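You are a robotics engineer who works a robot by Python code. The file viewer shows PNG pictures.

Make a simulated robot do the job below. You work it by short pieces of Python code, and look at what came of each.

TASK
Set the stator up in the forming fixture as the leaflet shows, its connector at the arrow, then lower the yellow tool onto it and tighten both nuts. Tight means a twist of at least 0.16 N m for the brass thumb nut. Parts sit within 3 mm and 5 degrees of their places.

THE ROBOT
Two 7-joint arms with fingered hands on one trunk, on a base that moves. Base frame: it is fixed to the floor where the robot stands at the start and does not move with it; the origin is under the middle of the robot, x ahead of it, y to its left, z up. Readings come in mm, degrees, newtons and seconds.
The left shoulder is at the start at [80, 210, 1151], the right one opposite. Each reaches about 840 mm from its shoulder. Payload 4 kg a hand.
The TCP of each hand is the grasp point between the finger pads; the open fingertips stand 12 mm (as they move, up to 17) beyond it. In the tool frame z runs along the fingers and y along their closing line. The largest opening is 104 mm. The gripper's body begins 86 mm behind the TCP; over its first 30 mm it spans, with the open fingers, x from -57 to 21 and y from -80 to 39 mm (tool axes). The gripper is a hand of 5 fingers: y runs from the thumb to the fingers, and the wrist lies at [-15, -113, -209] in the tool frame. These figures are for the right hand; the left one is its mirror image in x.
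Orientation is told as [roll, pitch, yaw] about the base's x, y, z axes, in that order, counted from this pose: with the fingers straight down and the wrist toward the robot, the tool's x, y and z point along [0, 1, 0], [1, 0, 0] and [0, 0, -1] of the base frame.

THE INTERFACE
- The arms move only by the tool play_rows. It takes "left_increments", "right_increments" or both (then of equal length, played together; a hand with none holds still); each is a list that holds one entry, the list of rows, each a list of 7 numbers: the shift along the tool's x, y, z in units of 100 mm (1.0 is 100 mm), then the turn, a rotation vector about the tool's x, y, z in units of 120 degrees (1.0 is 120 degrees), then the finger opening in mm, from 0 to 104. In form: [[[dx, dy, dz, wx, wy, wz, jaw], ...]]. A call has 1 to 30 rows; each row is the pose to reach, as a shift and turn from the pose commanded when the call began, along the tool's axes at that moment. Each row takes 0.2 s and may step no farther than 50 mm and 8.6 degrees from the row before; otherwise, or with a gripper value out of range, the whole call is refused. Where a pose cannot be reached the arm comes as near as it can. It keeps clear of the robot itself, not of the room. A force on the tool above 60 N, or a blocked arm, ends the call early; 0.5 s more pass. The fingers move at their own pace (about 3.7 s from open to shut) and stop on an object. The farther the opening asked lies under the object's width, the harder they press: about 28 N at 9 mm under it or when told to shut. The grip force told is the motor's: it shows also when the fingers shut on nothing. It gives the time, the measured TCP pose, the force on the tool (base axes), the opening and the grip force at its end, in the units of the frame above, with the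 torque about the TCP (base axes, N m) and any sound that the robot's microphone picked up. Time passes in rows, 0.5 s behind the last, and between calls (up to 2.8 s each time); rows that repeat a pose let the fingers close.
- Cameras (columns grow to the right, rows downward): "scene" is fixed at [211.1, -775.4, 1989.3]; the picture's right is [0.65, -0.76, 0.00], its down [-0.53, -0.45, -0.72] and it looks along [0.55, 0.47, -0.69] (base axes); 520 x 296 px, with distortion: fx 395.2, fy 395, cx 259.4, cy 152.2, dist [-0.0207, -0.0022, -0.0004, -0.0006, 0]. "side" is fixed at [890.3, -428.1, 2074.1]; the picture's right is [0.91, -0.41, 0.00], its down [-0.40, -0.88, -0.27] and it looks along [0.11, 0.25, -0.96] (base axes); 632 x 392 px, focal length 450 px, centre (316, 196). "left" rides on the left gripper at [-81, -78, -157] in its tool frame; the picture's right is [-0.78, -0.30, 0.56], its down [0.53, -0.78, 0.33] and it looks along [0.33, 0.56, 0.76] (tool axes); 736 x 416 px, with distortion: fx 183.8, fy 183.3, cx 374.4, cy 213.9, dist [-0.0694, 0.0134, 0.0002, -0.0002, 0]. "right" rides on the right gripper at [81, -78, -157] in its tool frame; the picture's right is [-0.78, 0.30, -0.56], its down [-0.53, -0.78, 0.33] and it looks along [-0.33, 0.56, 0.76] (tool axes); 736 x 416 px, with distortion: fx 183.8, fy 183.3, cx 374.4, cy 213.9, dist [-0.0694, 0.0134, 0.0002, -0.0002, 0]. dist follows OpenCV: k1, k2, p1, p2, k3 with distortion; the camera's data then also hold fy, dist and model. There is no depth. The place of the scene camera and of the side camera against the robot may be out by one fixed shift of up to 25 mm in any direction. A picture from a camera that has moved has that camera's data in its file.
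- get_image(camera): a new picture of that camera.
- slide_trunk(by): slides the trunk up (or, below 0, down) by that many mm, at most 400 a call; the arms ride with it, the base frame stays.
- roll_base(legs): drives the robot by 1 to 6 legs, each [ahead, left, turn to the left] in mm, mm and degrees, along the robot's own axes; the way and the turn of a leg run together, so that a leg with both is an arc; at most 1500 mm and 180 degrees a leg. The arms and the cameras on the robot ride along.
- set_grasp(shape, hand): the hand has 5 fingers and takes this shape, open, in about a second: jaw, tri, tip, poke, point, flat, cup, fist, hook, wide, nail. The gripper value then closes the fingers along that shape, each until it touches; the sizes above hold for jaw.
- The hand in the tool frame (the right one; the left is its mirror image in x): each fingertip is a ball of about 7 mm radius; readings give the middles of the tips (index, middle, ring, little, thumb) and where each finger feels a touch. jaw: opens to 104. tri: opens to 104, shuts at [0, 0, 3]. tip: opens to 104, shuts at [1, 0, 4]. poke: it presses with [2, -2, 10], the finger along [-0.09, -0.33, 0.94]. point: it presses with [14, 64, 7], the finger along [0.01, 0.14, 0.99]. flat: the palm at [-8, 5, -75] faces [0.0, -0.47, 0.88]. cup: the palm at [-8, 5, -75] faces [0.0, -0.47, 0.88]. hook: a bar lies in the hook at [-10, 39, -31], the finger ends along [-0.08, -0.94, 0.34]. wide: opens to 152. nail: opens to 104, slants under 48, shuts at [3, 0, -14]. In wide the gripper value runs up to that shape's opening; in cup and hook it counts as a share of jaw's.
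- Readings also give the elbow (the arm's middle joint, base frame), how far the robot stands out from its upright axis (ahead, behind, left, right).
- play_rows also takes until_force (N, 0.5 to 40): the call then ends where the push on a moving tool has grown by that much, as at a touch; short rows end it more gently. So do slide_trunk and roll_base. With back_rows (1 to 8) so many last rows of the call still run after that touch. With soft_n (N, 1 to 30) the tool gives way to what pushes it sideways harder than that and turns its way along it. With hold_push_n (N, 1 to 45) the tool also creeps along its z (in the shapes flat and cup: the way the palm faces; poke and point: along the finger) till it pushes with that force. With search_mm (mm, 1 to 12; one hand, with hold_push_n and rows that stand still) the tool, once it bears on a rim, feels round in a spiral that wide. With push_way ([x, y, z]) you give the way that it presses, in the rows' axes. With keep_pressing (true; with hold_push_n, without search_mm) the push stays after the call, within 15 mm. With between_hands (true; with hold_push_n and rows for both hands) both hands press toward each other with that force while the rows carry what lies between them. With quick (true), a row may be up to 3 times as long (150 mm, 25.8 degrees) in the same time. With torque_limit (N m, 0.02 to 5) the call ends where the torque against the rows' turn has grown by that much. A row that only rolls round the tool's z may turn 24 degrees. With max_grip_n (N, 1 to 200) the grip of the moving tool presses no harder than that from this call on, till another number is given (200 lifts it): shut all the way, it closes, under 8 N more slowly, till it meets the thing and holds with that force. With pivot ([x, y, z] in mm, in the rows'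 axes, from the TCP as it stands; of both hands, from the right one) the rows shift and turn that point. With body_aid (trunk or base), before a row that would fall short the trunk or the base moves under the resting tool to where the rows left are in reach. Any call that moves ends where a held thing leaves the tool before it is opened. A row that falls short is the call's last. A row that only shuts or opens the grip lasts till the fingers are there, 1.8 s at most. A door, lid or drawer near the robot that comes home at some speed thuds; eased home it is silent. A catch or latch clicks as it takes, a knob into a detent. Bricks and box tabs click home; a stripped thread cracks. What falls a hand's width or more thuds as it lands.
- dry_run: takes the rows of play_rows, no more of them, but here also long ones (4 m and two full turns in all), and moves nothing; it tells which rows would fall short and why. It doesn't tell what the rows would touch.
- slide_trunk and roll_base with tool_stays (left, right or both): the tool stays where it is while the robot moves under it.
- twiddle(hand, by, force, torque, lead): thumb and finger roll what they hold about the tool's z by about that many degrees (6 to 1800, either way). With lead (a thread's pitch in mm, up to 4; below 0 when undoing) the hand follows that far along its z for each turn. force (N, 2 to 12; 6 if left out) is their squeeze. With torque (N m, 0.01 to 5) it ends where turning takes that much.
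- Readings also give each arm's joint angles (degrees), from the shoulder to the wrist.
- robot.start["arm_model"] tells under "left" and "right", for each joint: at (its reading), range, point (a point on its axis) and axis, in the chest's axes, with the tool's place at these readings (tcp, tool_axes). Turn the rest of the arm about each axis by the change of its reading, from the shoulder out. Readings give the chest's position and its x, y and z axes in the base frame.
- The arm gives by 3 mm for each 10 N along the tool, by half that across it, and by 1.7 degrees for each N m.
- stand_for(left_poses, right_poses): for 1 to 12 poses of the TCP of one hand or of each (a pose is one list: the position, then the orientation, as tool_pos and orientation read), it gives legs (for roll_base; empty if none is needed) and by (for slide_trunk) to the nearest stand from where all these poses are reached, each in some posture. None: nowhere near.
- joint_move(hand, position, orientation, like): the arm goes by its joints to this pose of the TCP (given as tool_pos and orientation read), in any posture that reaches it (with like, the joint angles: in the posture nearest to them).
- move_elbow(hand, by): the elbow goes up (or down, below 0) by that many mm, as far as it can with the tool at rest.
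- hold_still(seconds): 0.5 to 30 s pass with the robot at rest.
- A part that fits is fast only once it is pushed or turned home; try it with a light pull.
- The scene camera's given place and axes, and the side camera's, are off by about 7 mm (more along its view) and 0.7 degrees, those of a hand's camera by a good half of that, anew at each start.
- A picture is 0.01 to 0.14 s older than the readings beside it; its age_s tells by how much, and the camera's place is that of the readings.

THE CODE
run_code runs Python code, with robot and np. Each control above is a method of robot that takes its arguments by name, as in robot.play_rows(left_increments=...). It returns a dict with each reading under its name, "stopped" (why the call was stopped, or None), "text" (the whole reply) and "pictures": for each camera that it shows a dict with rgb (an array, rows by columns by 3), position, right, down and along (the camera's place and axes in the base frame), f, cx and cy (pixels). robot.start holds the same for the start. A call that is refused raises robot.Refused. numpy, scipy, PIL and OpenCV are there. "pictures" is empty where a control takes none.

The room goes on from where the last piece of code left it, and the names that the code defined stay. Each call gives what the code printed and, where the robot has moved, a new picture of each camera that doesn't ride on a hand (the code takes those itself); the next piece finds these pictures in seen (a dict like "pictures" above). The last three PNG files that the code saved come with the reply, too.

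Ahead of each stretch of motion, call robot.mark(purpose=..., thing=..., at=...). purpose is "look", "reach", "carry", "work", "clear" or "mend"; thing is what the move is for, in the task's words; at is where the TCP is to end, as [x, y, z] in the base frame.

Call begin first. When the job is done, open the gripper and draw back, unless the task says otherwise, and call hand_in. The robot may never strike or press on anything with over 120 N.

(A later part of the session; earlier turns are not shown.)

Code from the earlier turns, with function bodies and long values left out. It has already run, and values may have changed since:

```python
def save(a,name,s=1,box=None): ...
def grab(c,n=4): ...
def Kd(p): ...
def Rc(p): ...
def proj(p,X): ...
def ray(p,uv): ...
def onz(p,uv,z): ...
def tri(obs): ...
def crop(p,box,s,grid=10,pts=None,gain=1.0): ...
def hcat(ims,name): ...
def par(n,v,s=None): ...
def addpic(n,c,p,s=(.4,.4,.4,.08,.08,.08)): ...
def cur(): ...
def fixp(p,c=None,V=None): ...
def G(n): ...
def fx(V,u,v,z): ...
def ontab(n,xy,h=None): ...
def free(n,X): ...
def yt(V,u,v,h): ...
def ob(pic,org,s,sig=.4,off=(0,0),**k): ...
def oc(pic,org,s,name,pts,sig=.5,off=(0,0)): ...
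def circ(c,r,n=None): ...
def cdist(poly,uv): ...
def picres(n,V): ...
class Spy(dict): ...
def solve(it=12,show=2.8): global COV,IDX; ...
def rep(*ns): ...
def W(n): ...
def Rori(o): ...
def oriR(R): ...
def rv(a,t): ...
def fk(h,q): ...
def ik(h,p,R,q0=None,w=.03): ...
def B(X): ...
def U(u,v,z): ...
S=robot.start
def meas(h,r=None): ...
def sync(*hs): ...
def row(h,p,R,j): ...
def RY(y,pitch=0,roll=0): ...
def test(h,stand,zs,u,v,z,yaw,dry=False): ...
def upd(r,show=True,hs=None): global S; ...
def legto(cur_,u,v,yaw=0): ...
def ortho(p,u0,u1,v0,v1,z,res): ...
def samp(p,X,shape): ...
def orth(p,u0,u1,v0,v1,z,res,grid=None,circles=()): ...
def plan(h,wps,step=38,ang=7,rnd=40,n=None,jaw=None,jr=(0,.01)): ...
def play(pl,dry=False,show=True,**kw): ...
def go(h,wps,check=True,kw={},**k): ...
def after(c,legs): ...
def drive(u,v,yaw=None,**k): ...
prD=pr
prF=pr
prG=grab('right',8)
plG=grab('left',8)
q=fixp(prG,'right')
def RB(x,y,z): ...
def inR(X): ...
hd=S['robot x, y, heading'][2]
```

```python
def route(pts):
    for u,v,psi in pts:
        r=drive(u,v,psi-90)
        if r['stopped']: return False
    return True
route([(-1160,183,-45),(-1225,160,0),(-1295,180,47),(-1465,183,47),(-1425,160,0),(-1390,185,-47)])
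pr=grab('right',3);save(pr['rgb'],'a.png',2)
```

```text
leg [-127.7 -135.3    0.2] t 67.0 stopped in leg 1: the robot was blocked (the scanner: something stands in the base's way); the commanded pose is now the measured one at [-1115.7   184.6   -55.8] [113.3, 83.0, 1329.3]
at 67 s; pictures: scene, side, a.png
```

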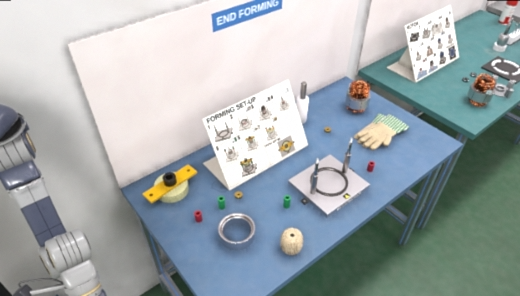

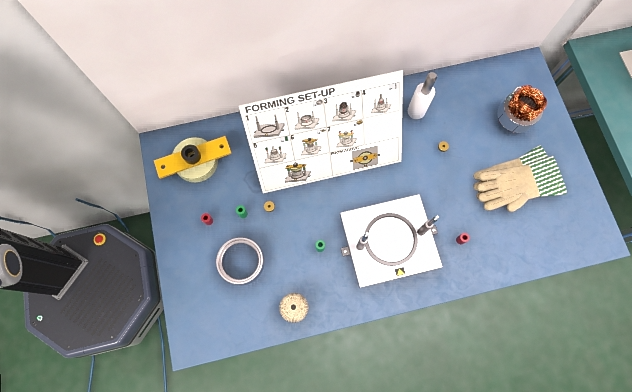

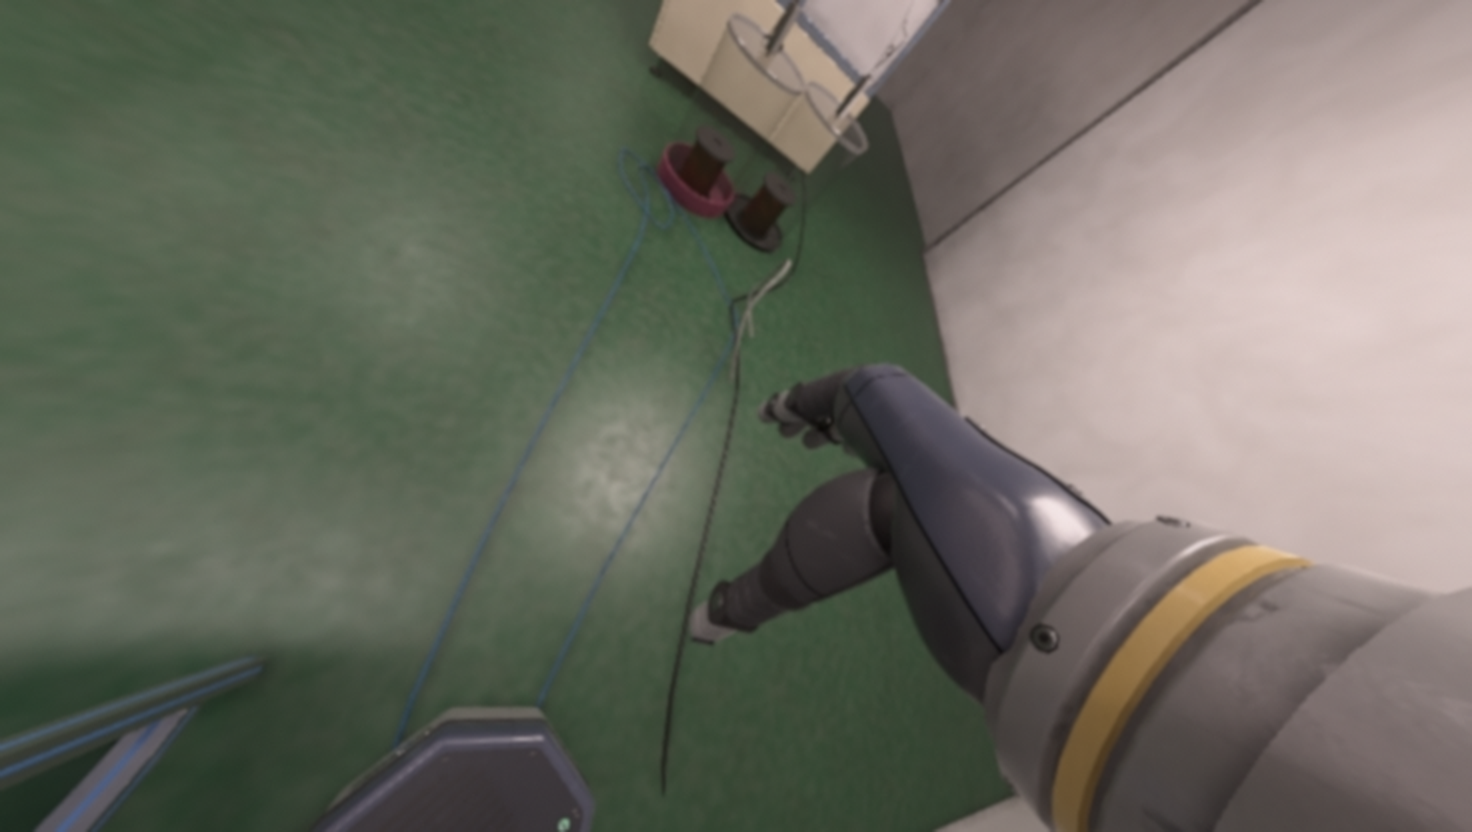

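```python
route([(-1125,185,-28),(-1225,160,0),(-1295,178,52),(-1465,180,52),(-1425,160,0),(-1390,185,-56)])
pr=grab('right',3);save(pr['rgb'],'a.png',2)
```

```text
leg [-7.7 -5.2 17. ] t 68.5 None at [-1125.9   183.1   -38.8] [107.2, 83.8, 1329.3]
leg [-91.4 -46.9  28. ] t 70.7 None at [-1220.    158.5   -11.1] [5.4, 81.5, 1329.2]
leg [-61.1  52.1  52.3] t 73.6 None at [-1301.4   184.8    40.8] [-61.4, 117.0, 1328.6]
leg [-105.   125.6    0.4] t 75.6 None at [-1459.3   177.4    41.3] [-212.5, 144.8, 1330.6]
leg [ 24.  -31.8 -52.1] t 78.5 None at [-1424.6   158.8   -11. ] [-189.2, 120.4, 1329.1]
leg [ 18.9  41.  -55.8] t 84.2 stopped in leg 1: the robot was blocked (the scanner: something stands in the base's way); the commanded pose is now the measured one at [-1418.4   178.5   -32.2] [-173.9, 131.9, 1329.1]
at 84 s; pictures: scene, side, a.png
```

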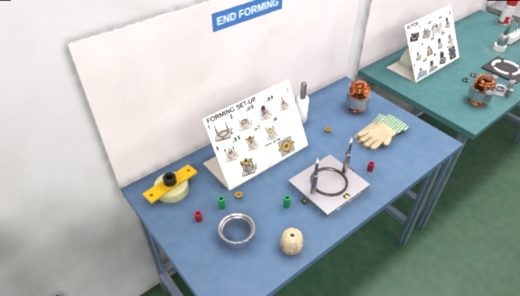

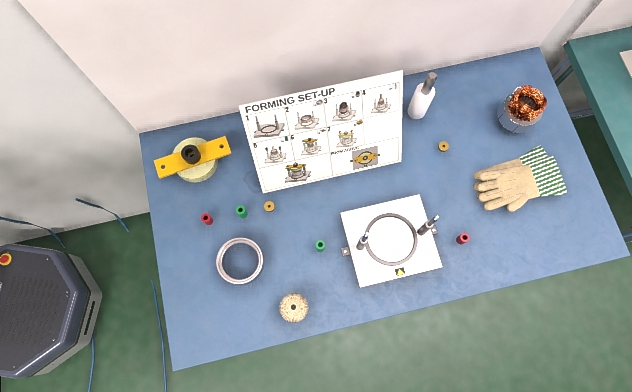

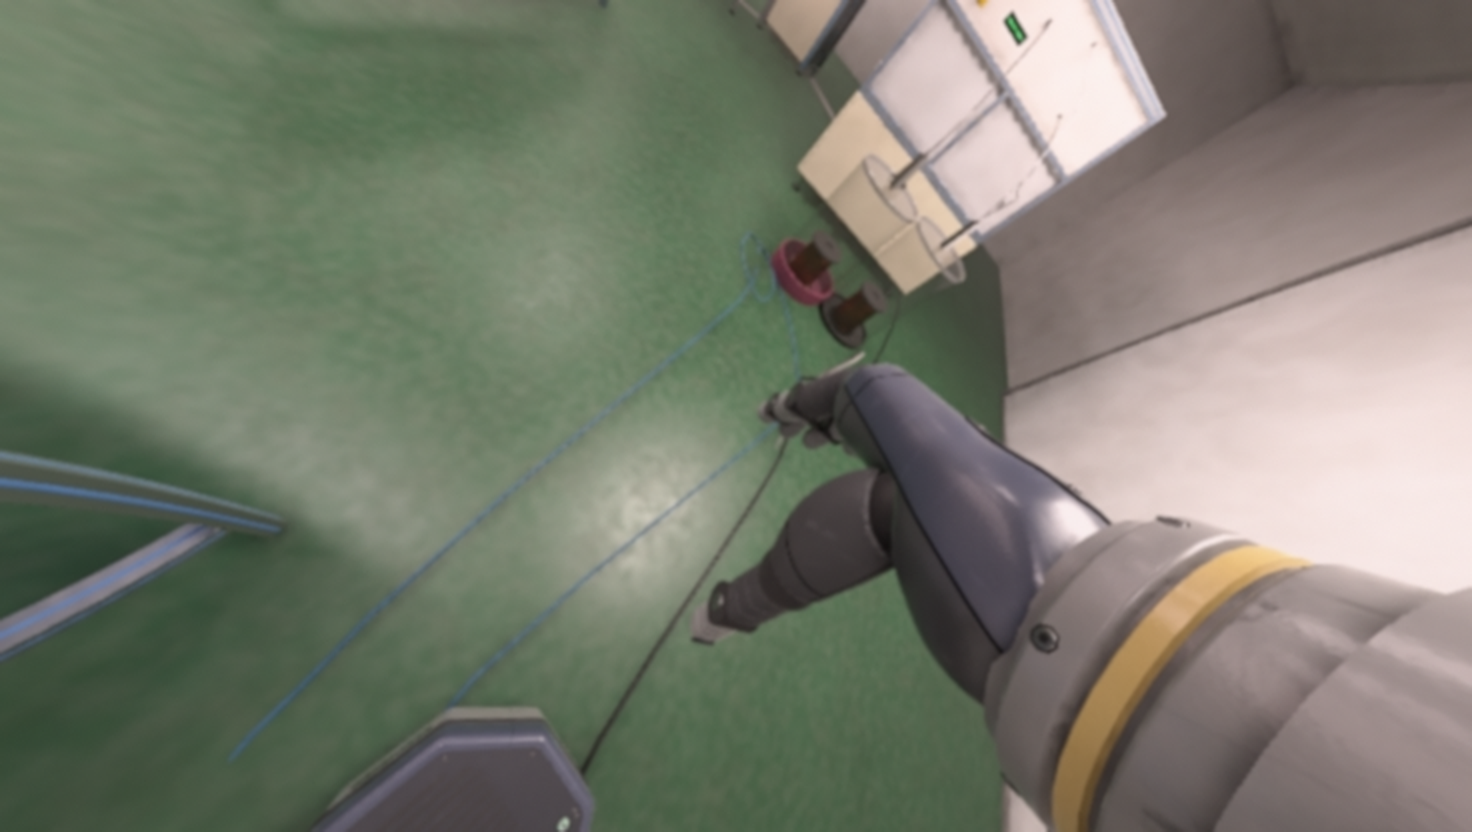

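```python
route([(-1368,182,-32),(-1385,188,-57),(-1530,188,-57),(-1632,160,0),(-1730,180,57),(-1890,182,57)])
pr=grab('right',3);save(pr['rgb'],'a.png',2);pl=grab('left',3);save(pl['rgb'],'b.png',2)
```

```text
leg [ 43.5  25.8 -10.6] t 85.8 None at [-1364.8   186.7   -42.6] [-127.0, 124.1, 1328.9]
leg [-15.5 -13.3 -25.2] t 87.7 None at [-1384.2   184.6   -67.4] [-148.9, 129.1, 1329.8]
leg [ -82.7 -120.2   -0.4] t 89.8 stopped in leg 1: the robot was blocked (the scanner: something stands in the base's way); the commanded pose is now the measured one at [-1386.9   177.9   -67.7] [-152.8, 129.7, 1330.4]
at 90 s; pictures: scene, side, a.png, b.png
```

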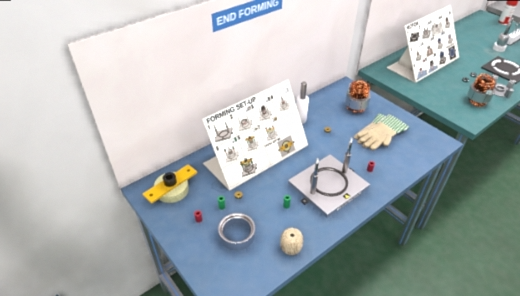

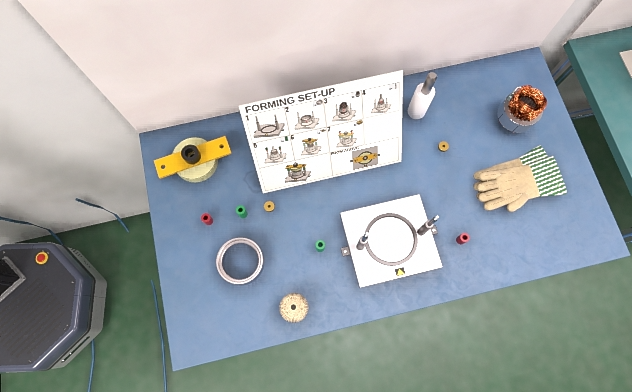

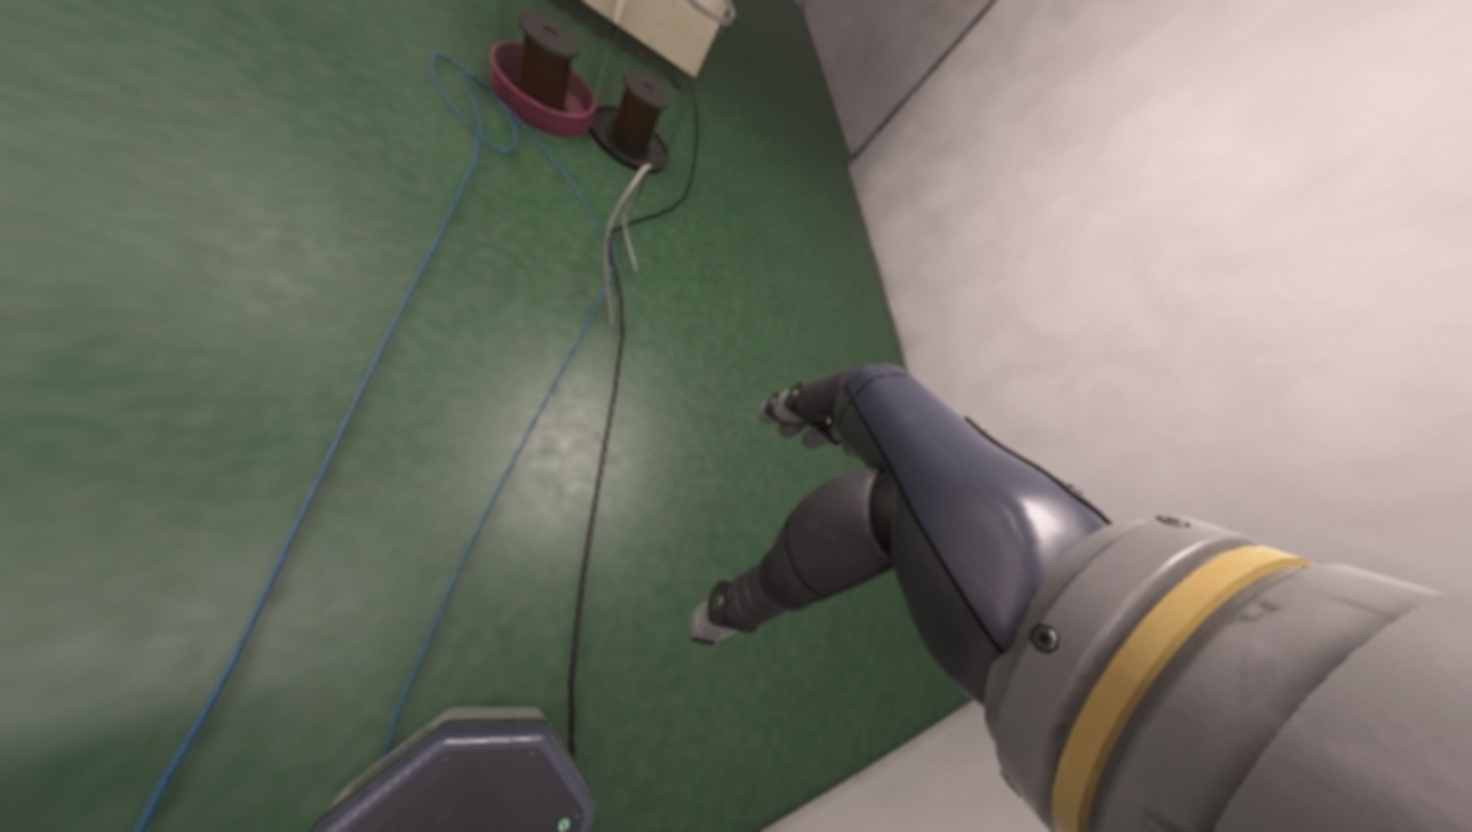

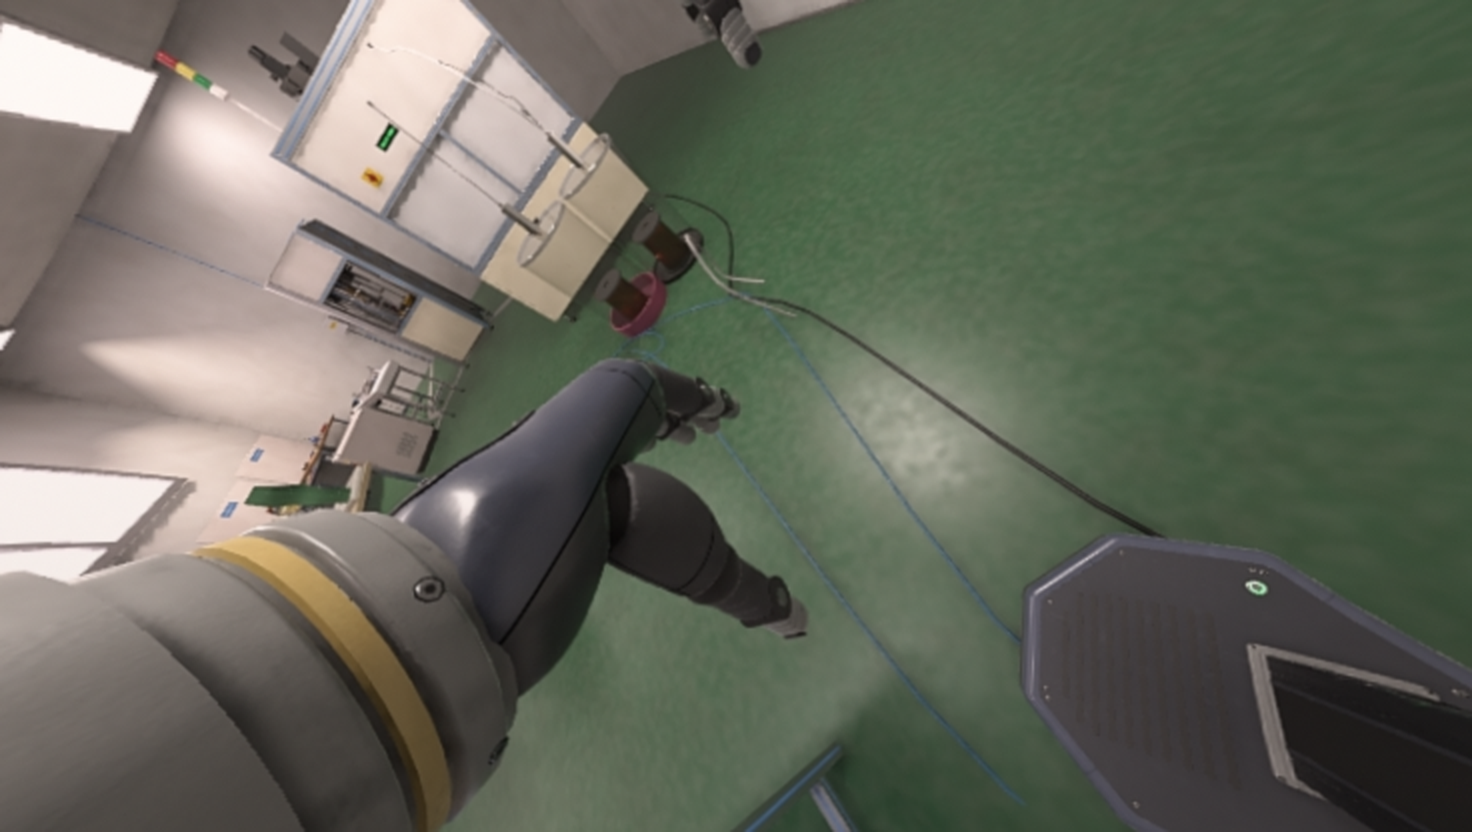

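```python
route([(-1378,212,-45),(-1535,212,-48),(-1632,155,0),(-1730,180,57),(-1890,182,57)])
pr=grab('right',3);save(pr['rgb'],'a.png',2);pl=grab('left',3);save(pl['rgb'],'b.png',2)
```

```text
leg [-20.9  28.4  11.9] t 91.2 None at [-1374.2   216.2   -55.7] [-136.3, 160.1, 1329.4]
leg [-107.7 -119.5   -3.1] t 93.2 None at [-1533.3   211.6   -59.3] [-291.1, 187.7, 1329.6]
leg [-68.8 -94.9  48.5] t 95.8 None at [-1637.8   157.     -9.6] [-395.8, 153.5, 1330.4]
leg [-72.2  67.5  55.8] t 98.5 None at [-1724.3   185.8    44.5] [-480.9, 197.8, 1330.1]
leg [-95.5 135.4   1.7] t 100.5 None at [-1890.3   176.9    46.5] [-649.6, 224.1, 1330.0]
at 101 s; pictures: scene, side, a.png, b.png
```

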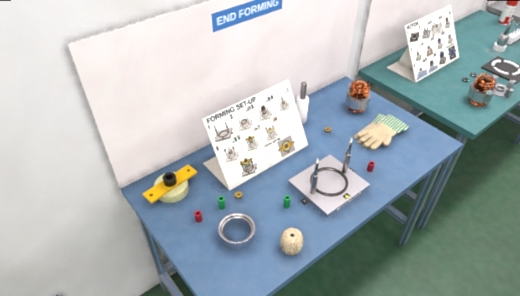

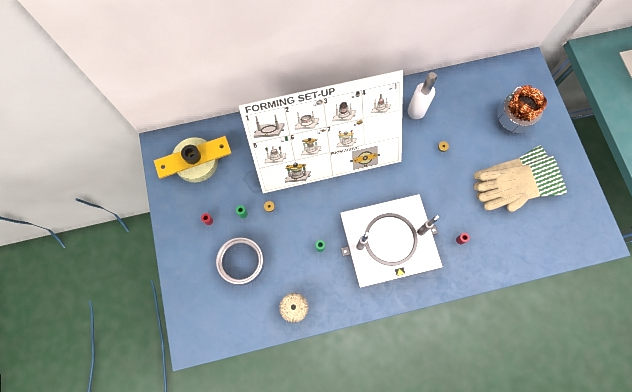

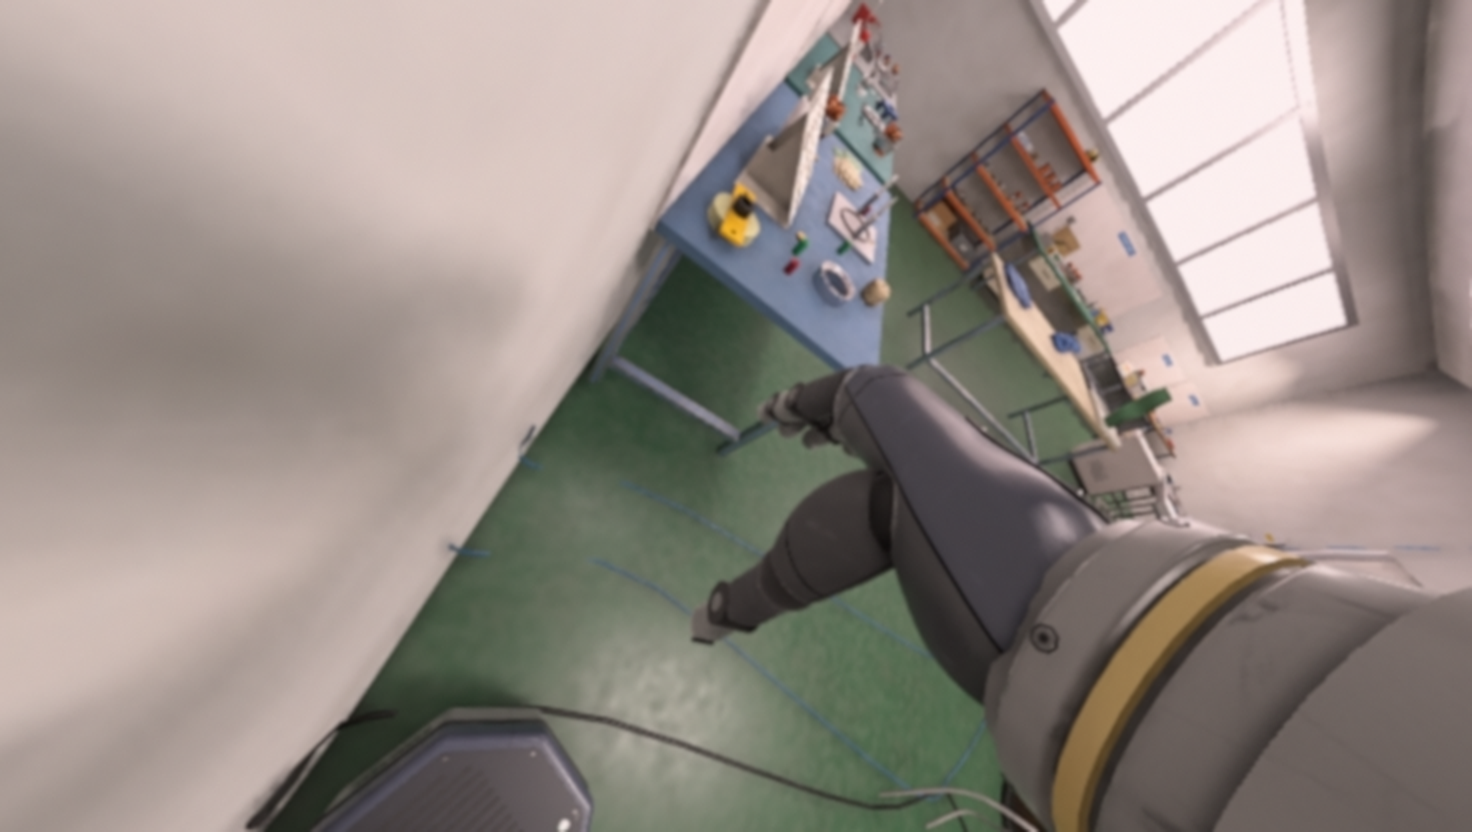

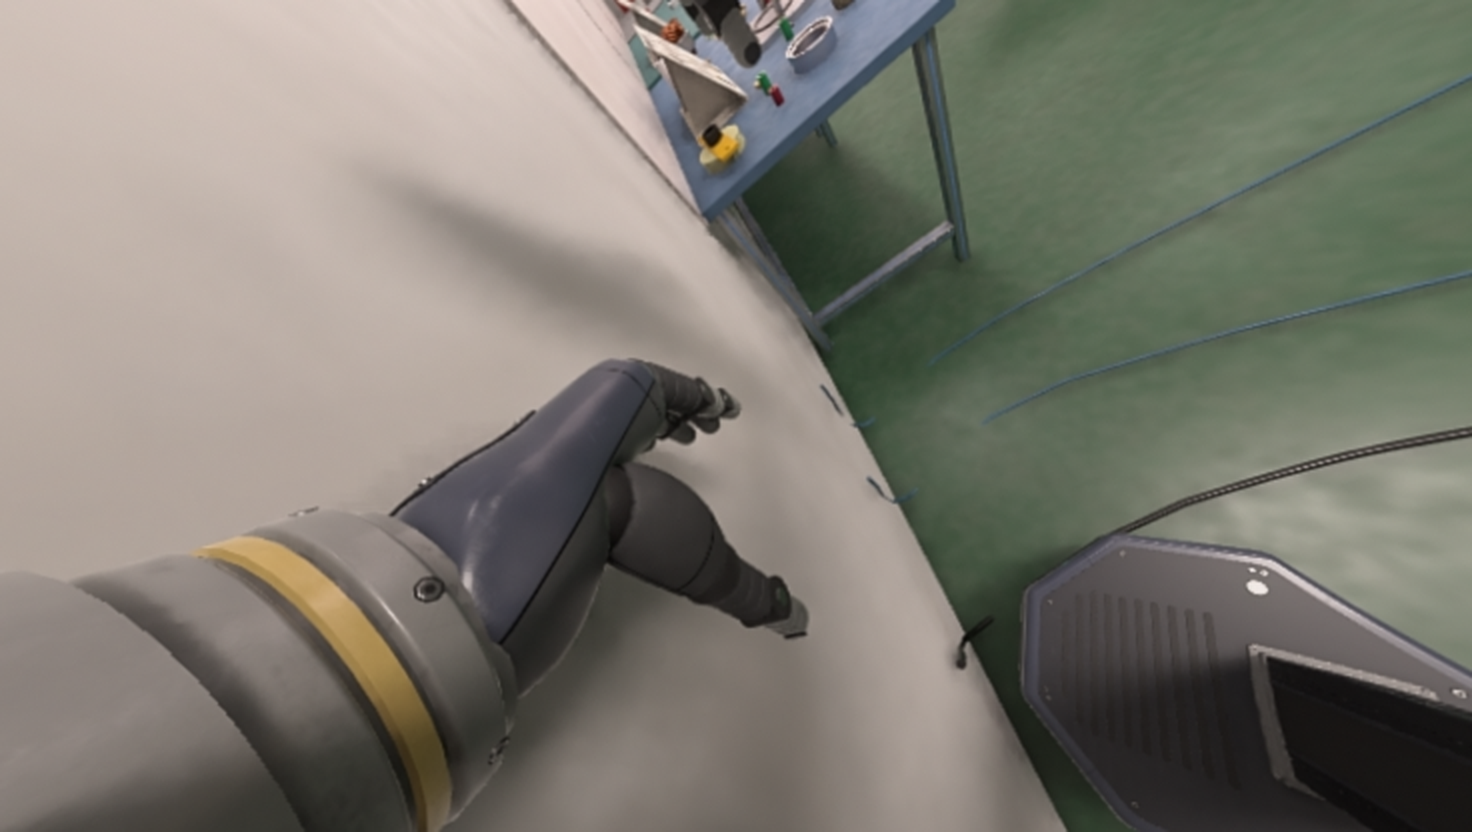

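```python
def multi(pts):
    c=np.array(S['robot x, y, heading']);legs=[]
    for u,v,psi in pts:
        l=legto(c,u,v,psi-90);legs.append(l);c=after(c,[l])
    r=upd(robot.roll_base(legs=legs),False);sync()
    print('t',r['time_s'],r['stopped'],'at',B(r['robot x, y, heading']));return r
multi([(-2200,-100,40),(-2850,-1000,-45),(-2900,-2400,-45),(-2900,-3800,-45)])
pr=grab('right',4);save(pr['rgb'],'a.png',2);pl=grab('left',4);save(pl['rgb'],'b.png',2)
hcat([orth(fixp(pr,'right'),-4200,2500,-8200,-2500,0,7,500),orth(fixp(pl,'left'),-4200,2500,-8200,-2500,0,7,500)],'c.png')
```

```text
t 122.6 None at [-2710.2 -3844.    -53. ]
at 123 s; pictures: scene, side, a.png, b.png, c.png
```

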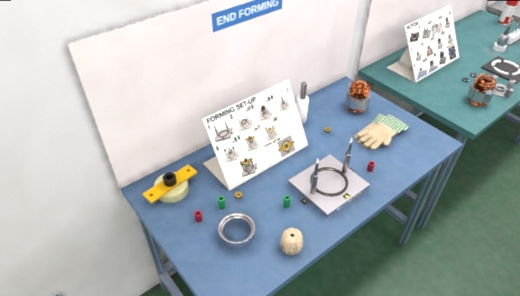

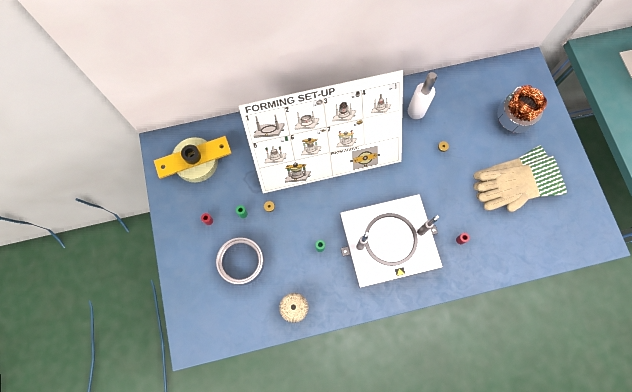

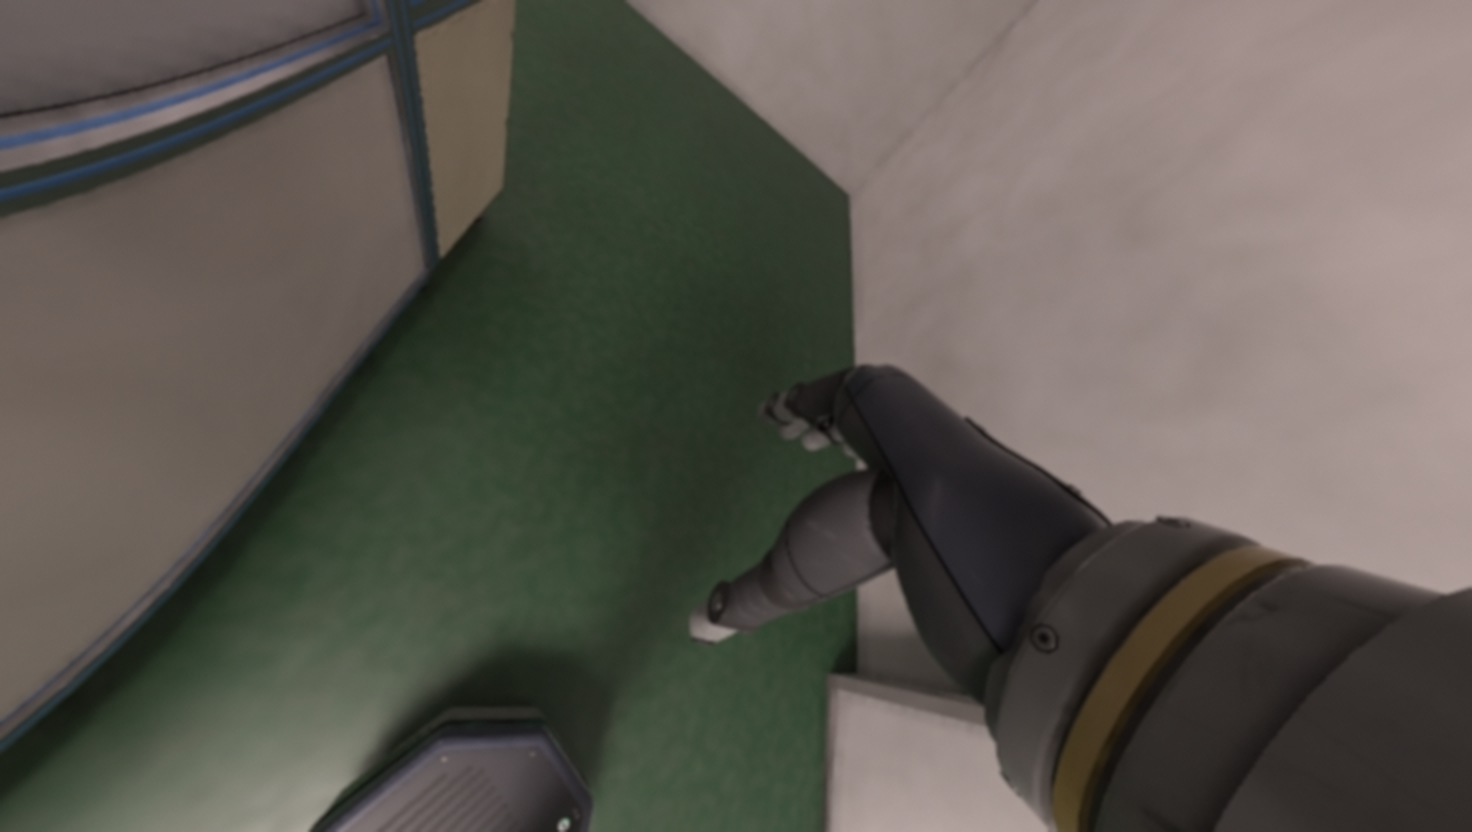

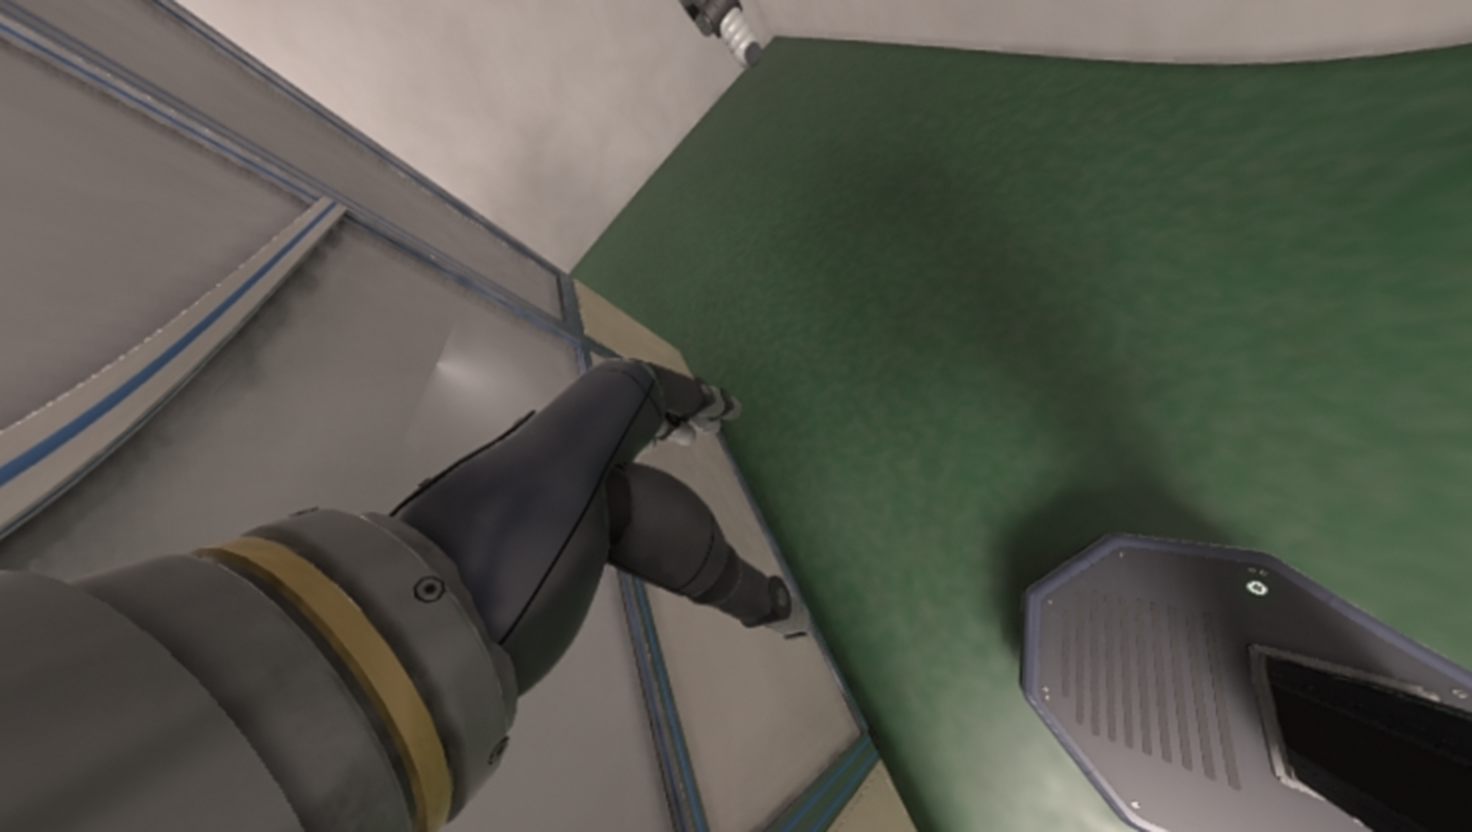

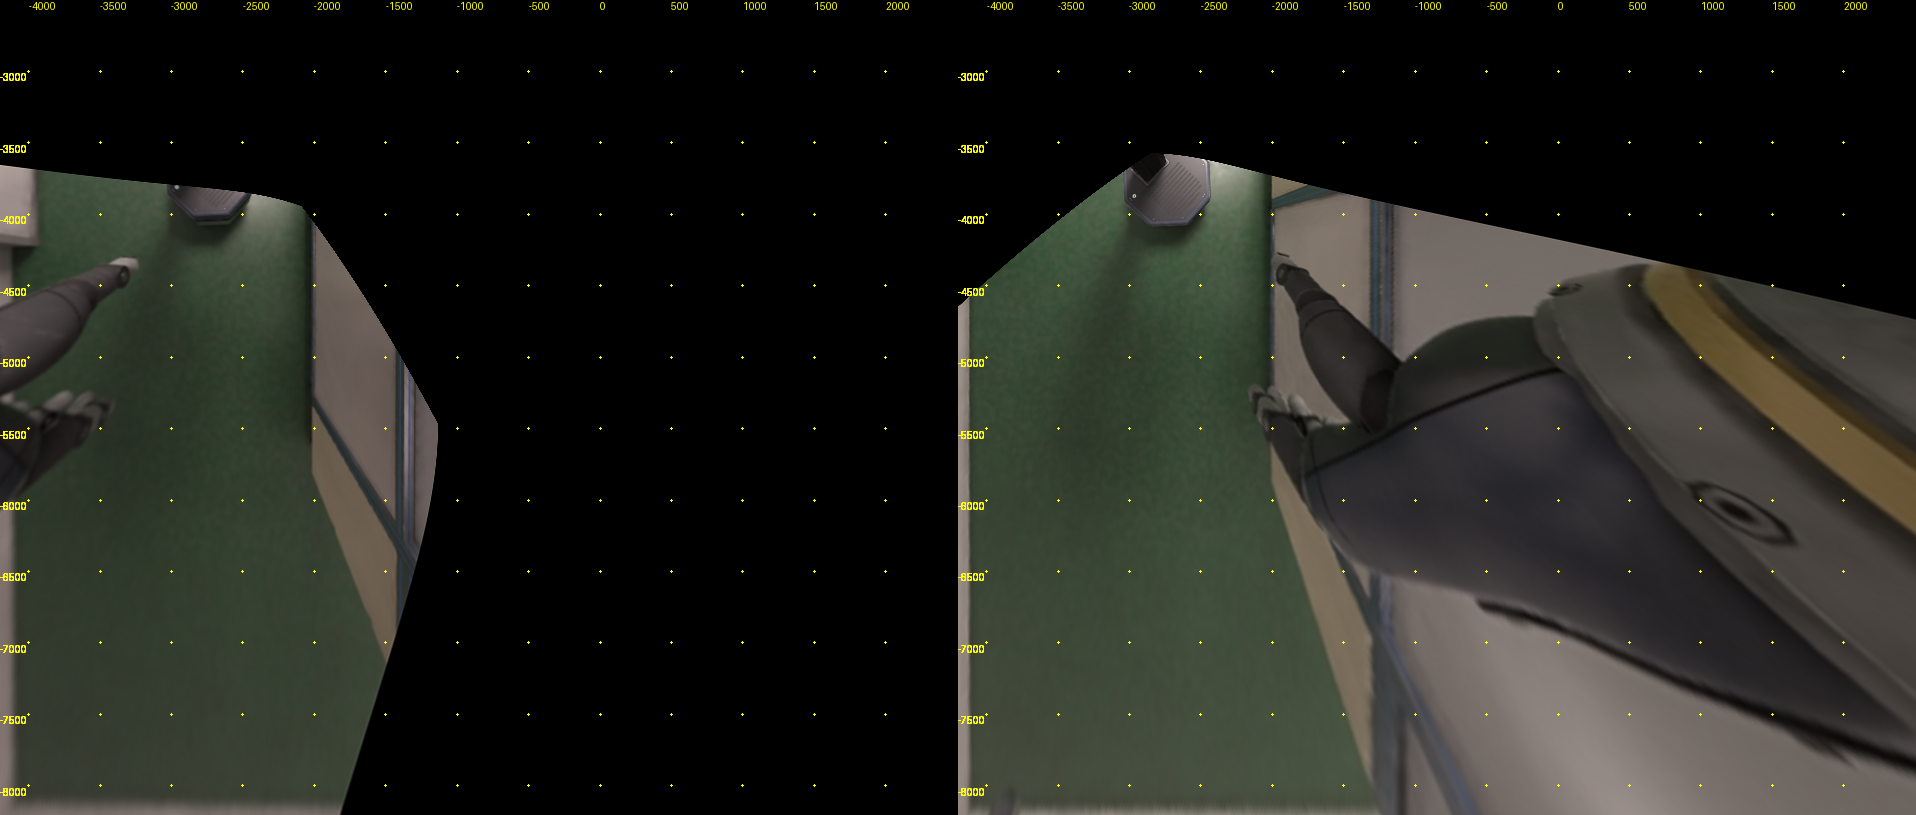

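```python
multi([(-2800,-5200,-42),(-2600,-6500,-10),(-1500,-6850,35)])
def look(box,res=6,n=4):
    global pr,pl
    pr=grab('right',n);save(pr['rgb'],'a.png',2);pl=grab('left',n);save(pl['rgb'],'b.png',2.5)
    hcat([orth(fixp(pr,'right'),*box,0,res,500),orth(fixp(pl,'left'),*box,0,res,500)],'c.png')
look((-2000,5000,-8300,-3500),7)
```

```text
t 142.2 None at [-1551.6 -6927.2    20.8]
at 142 s; pictures: scene, side, a.png, b.png, c.png
```

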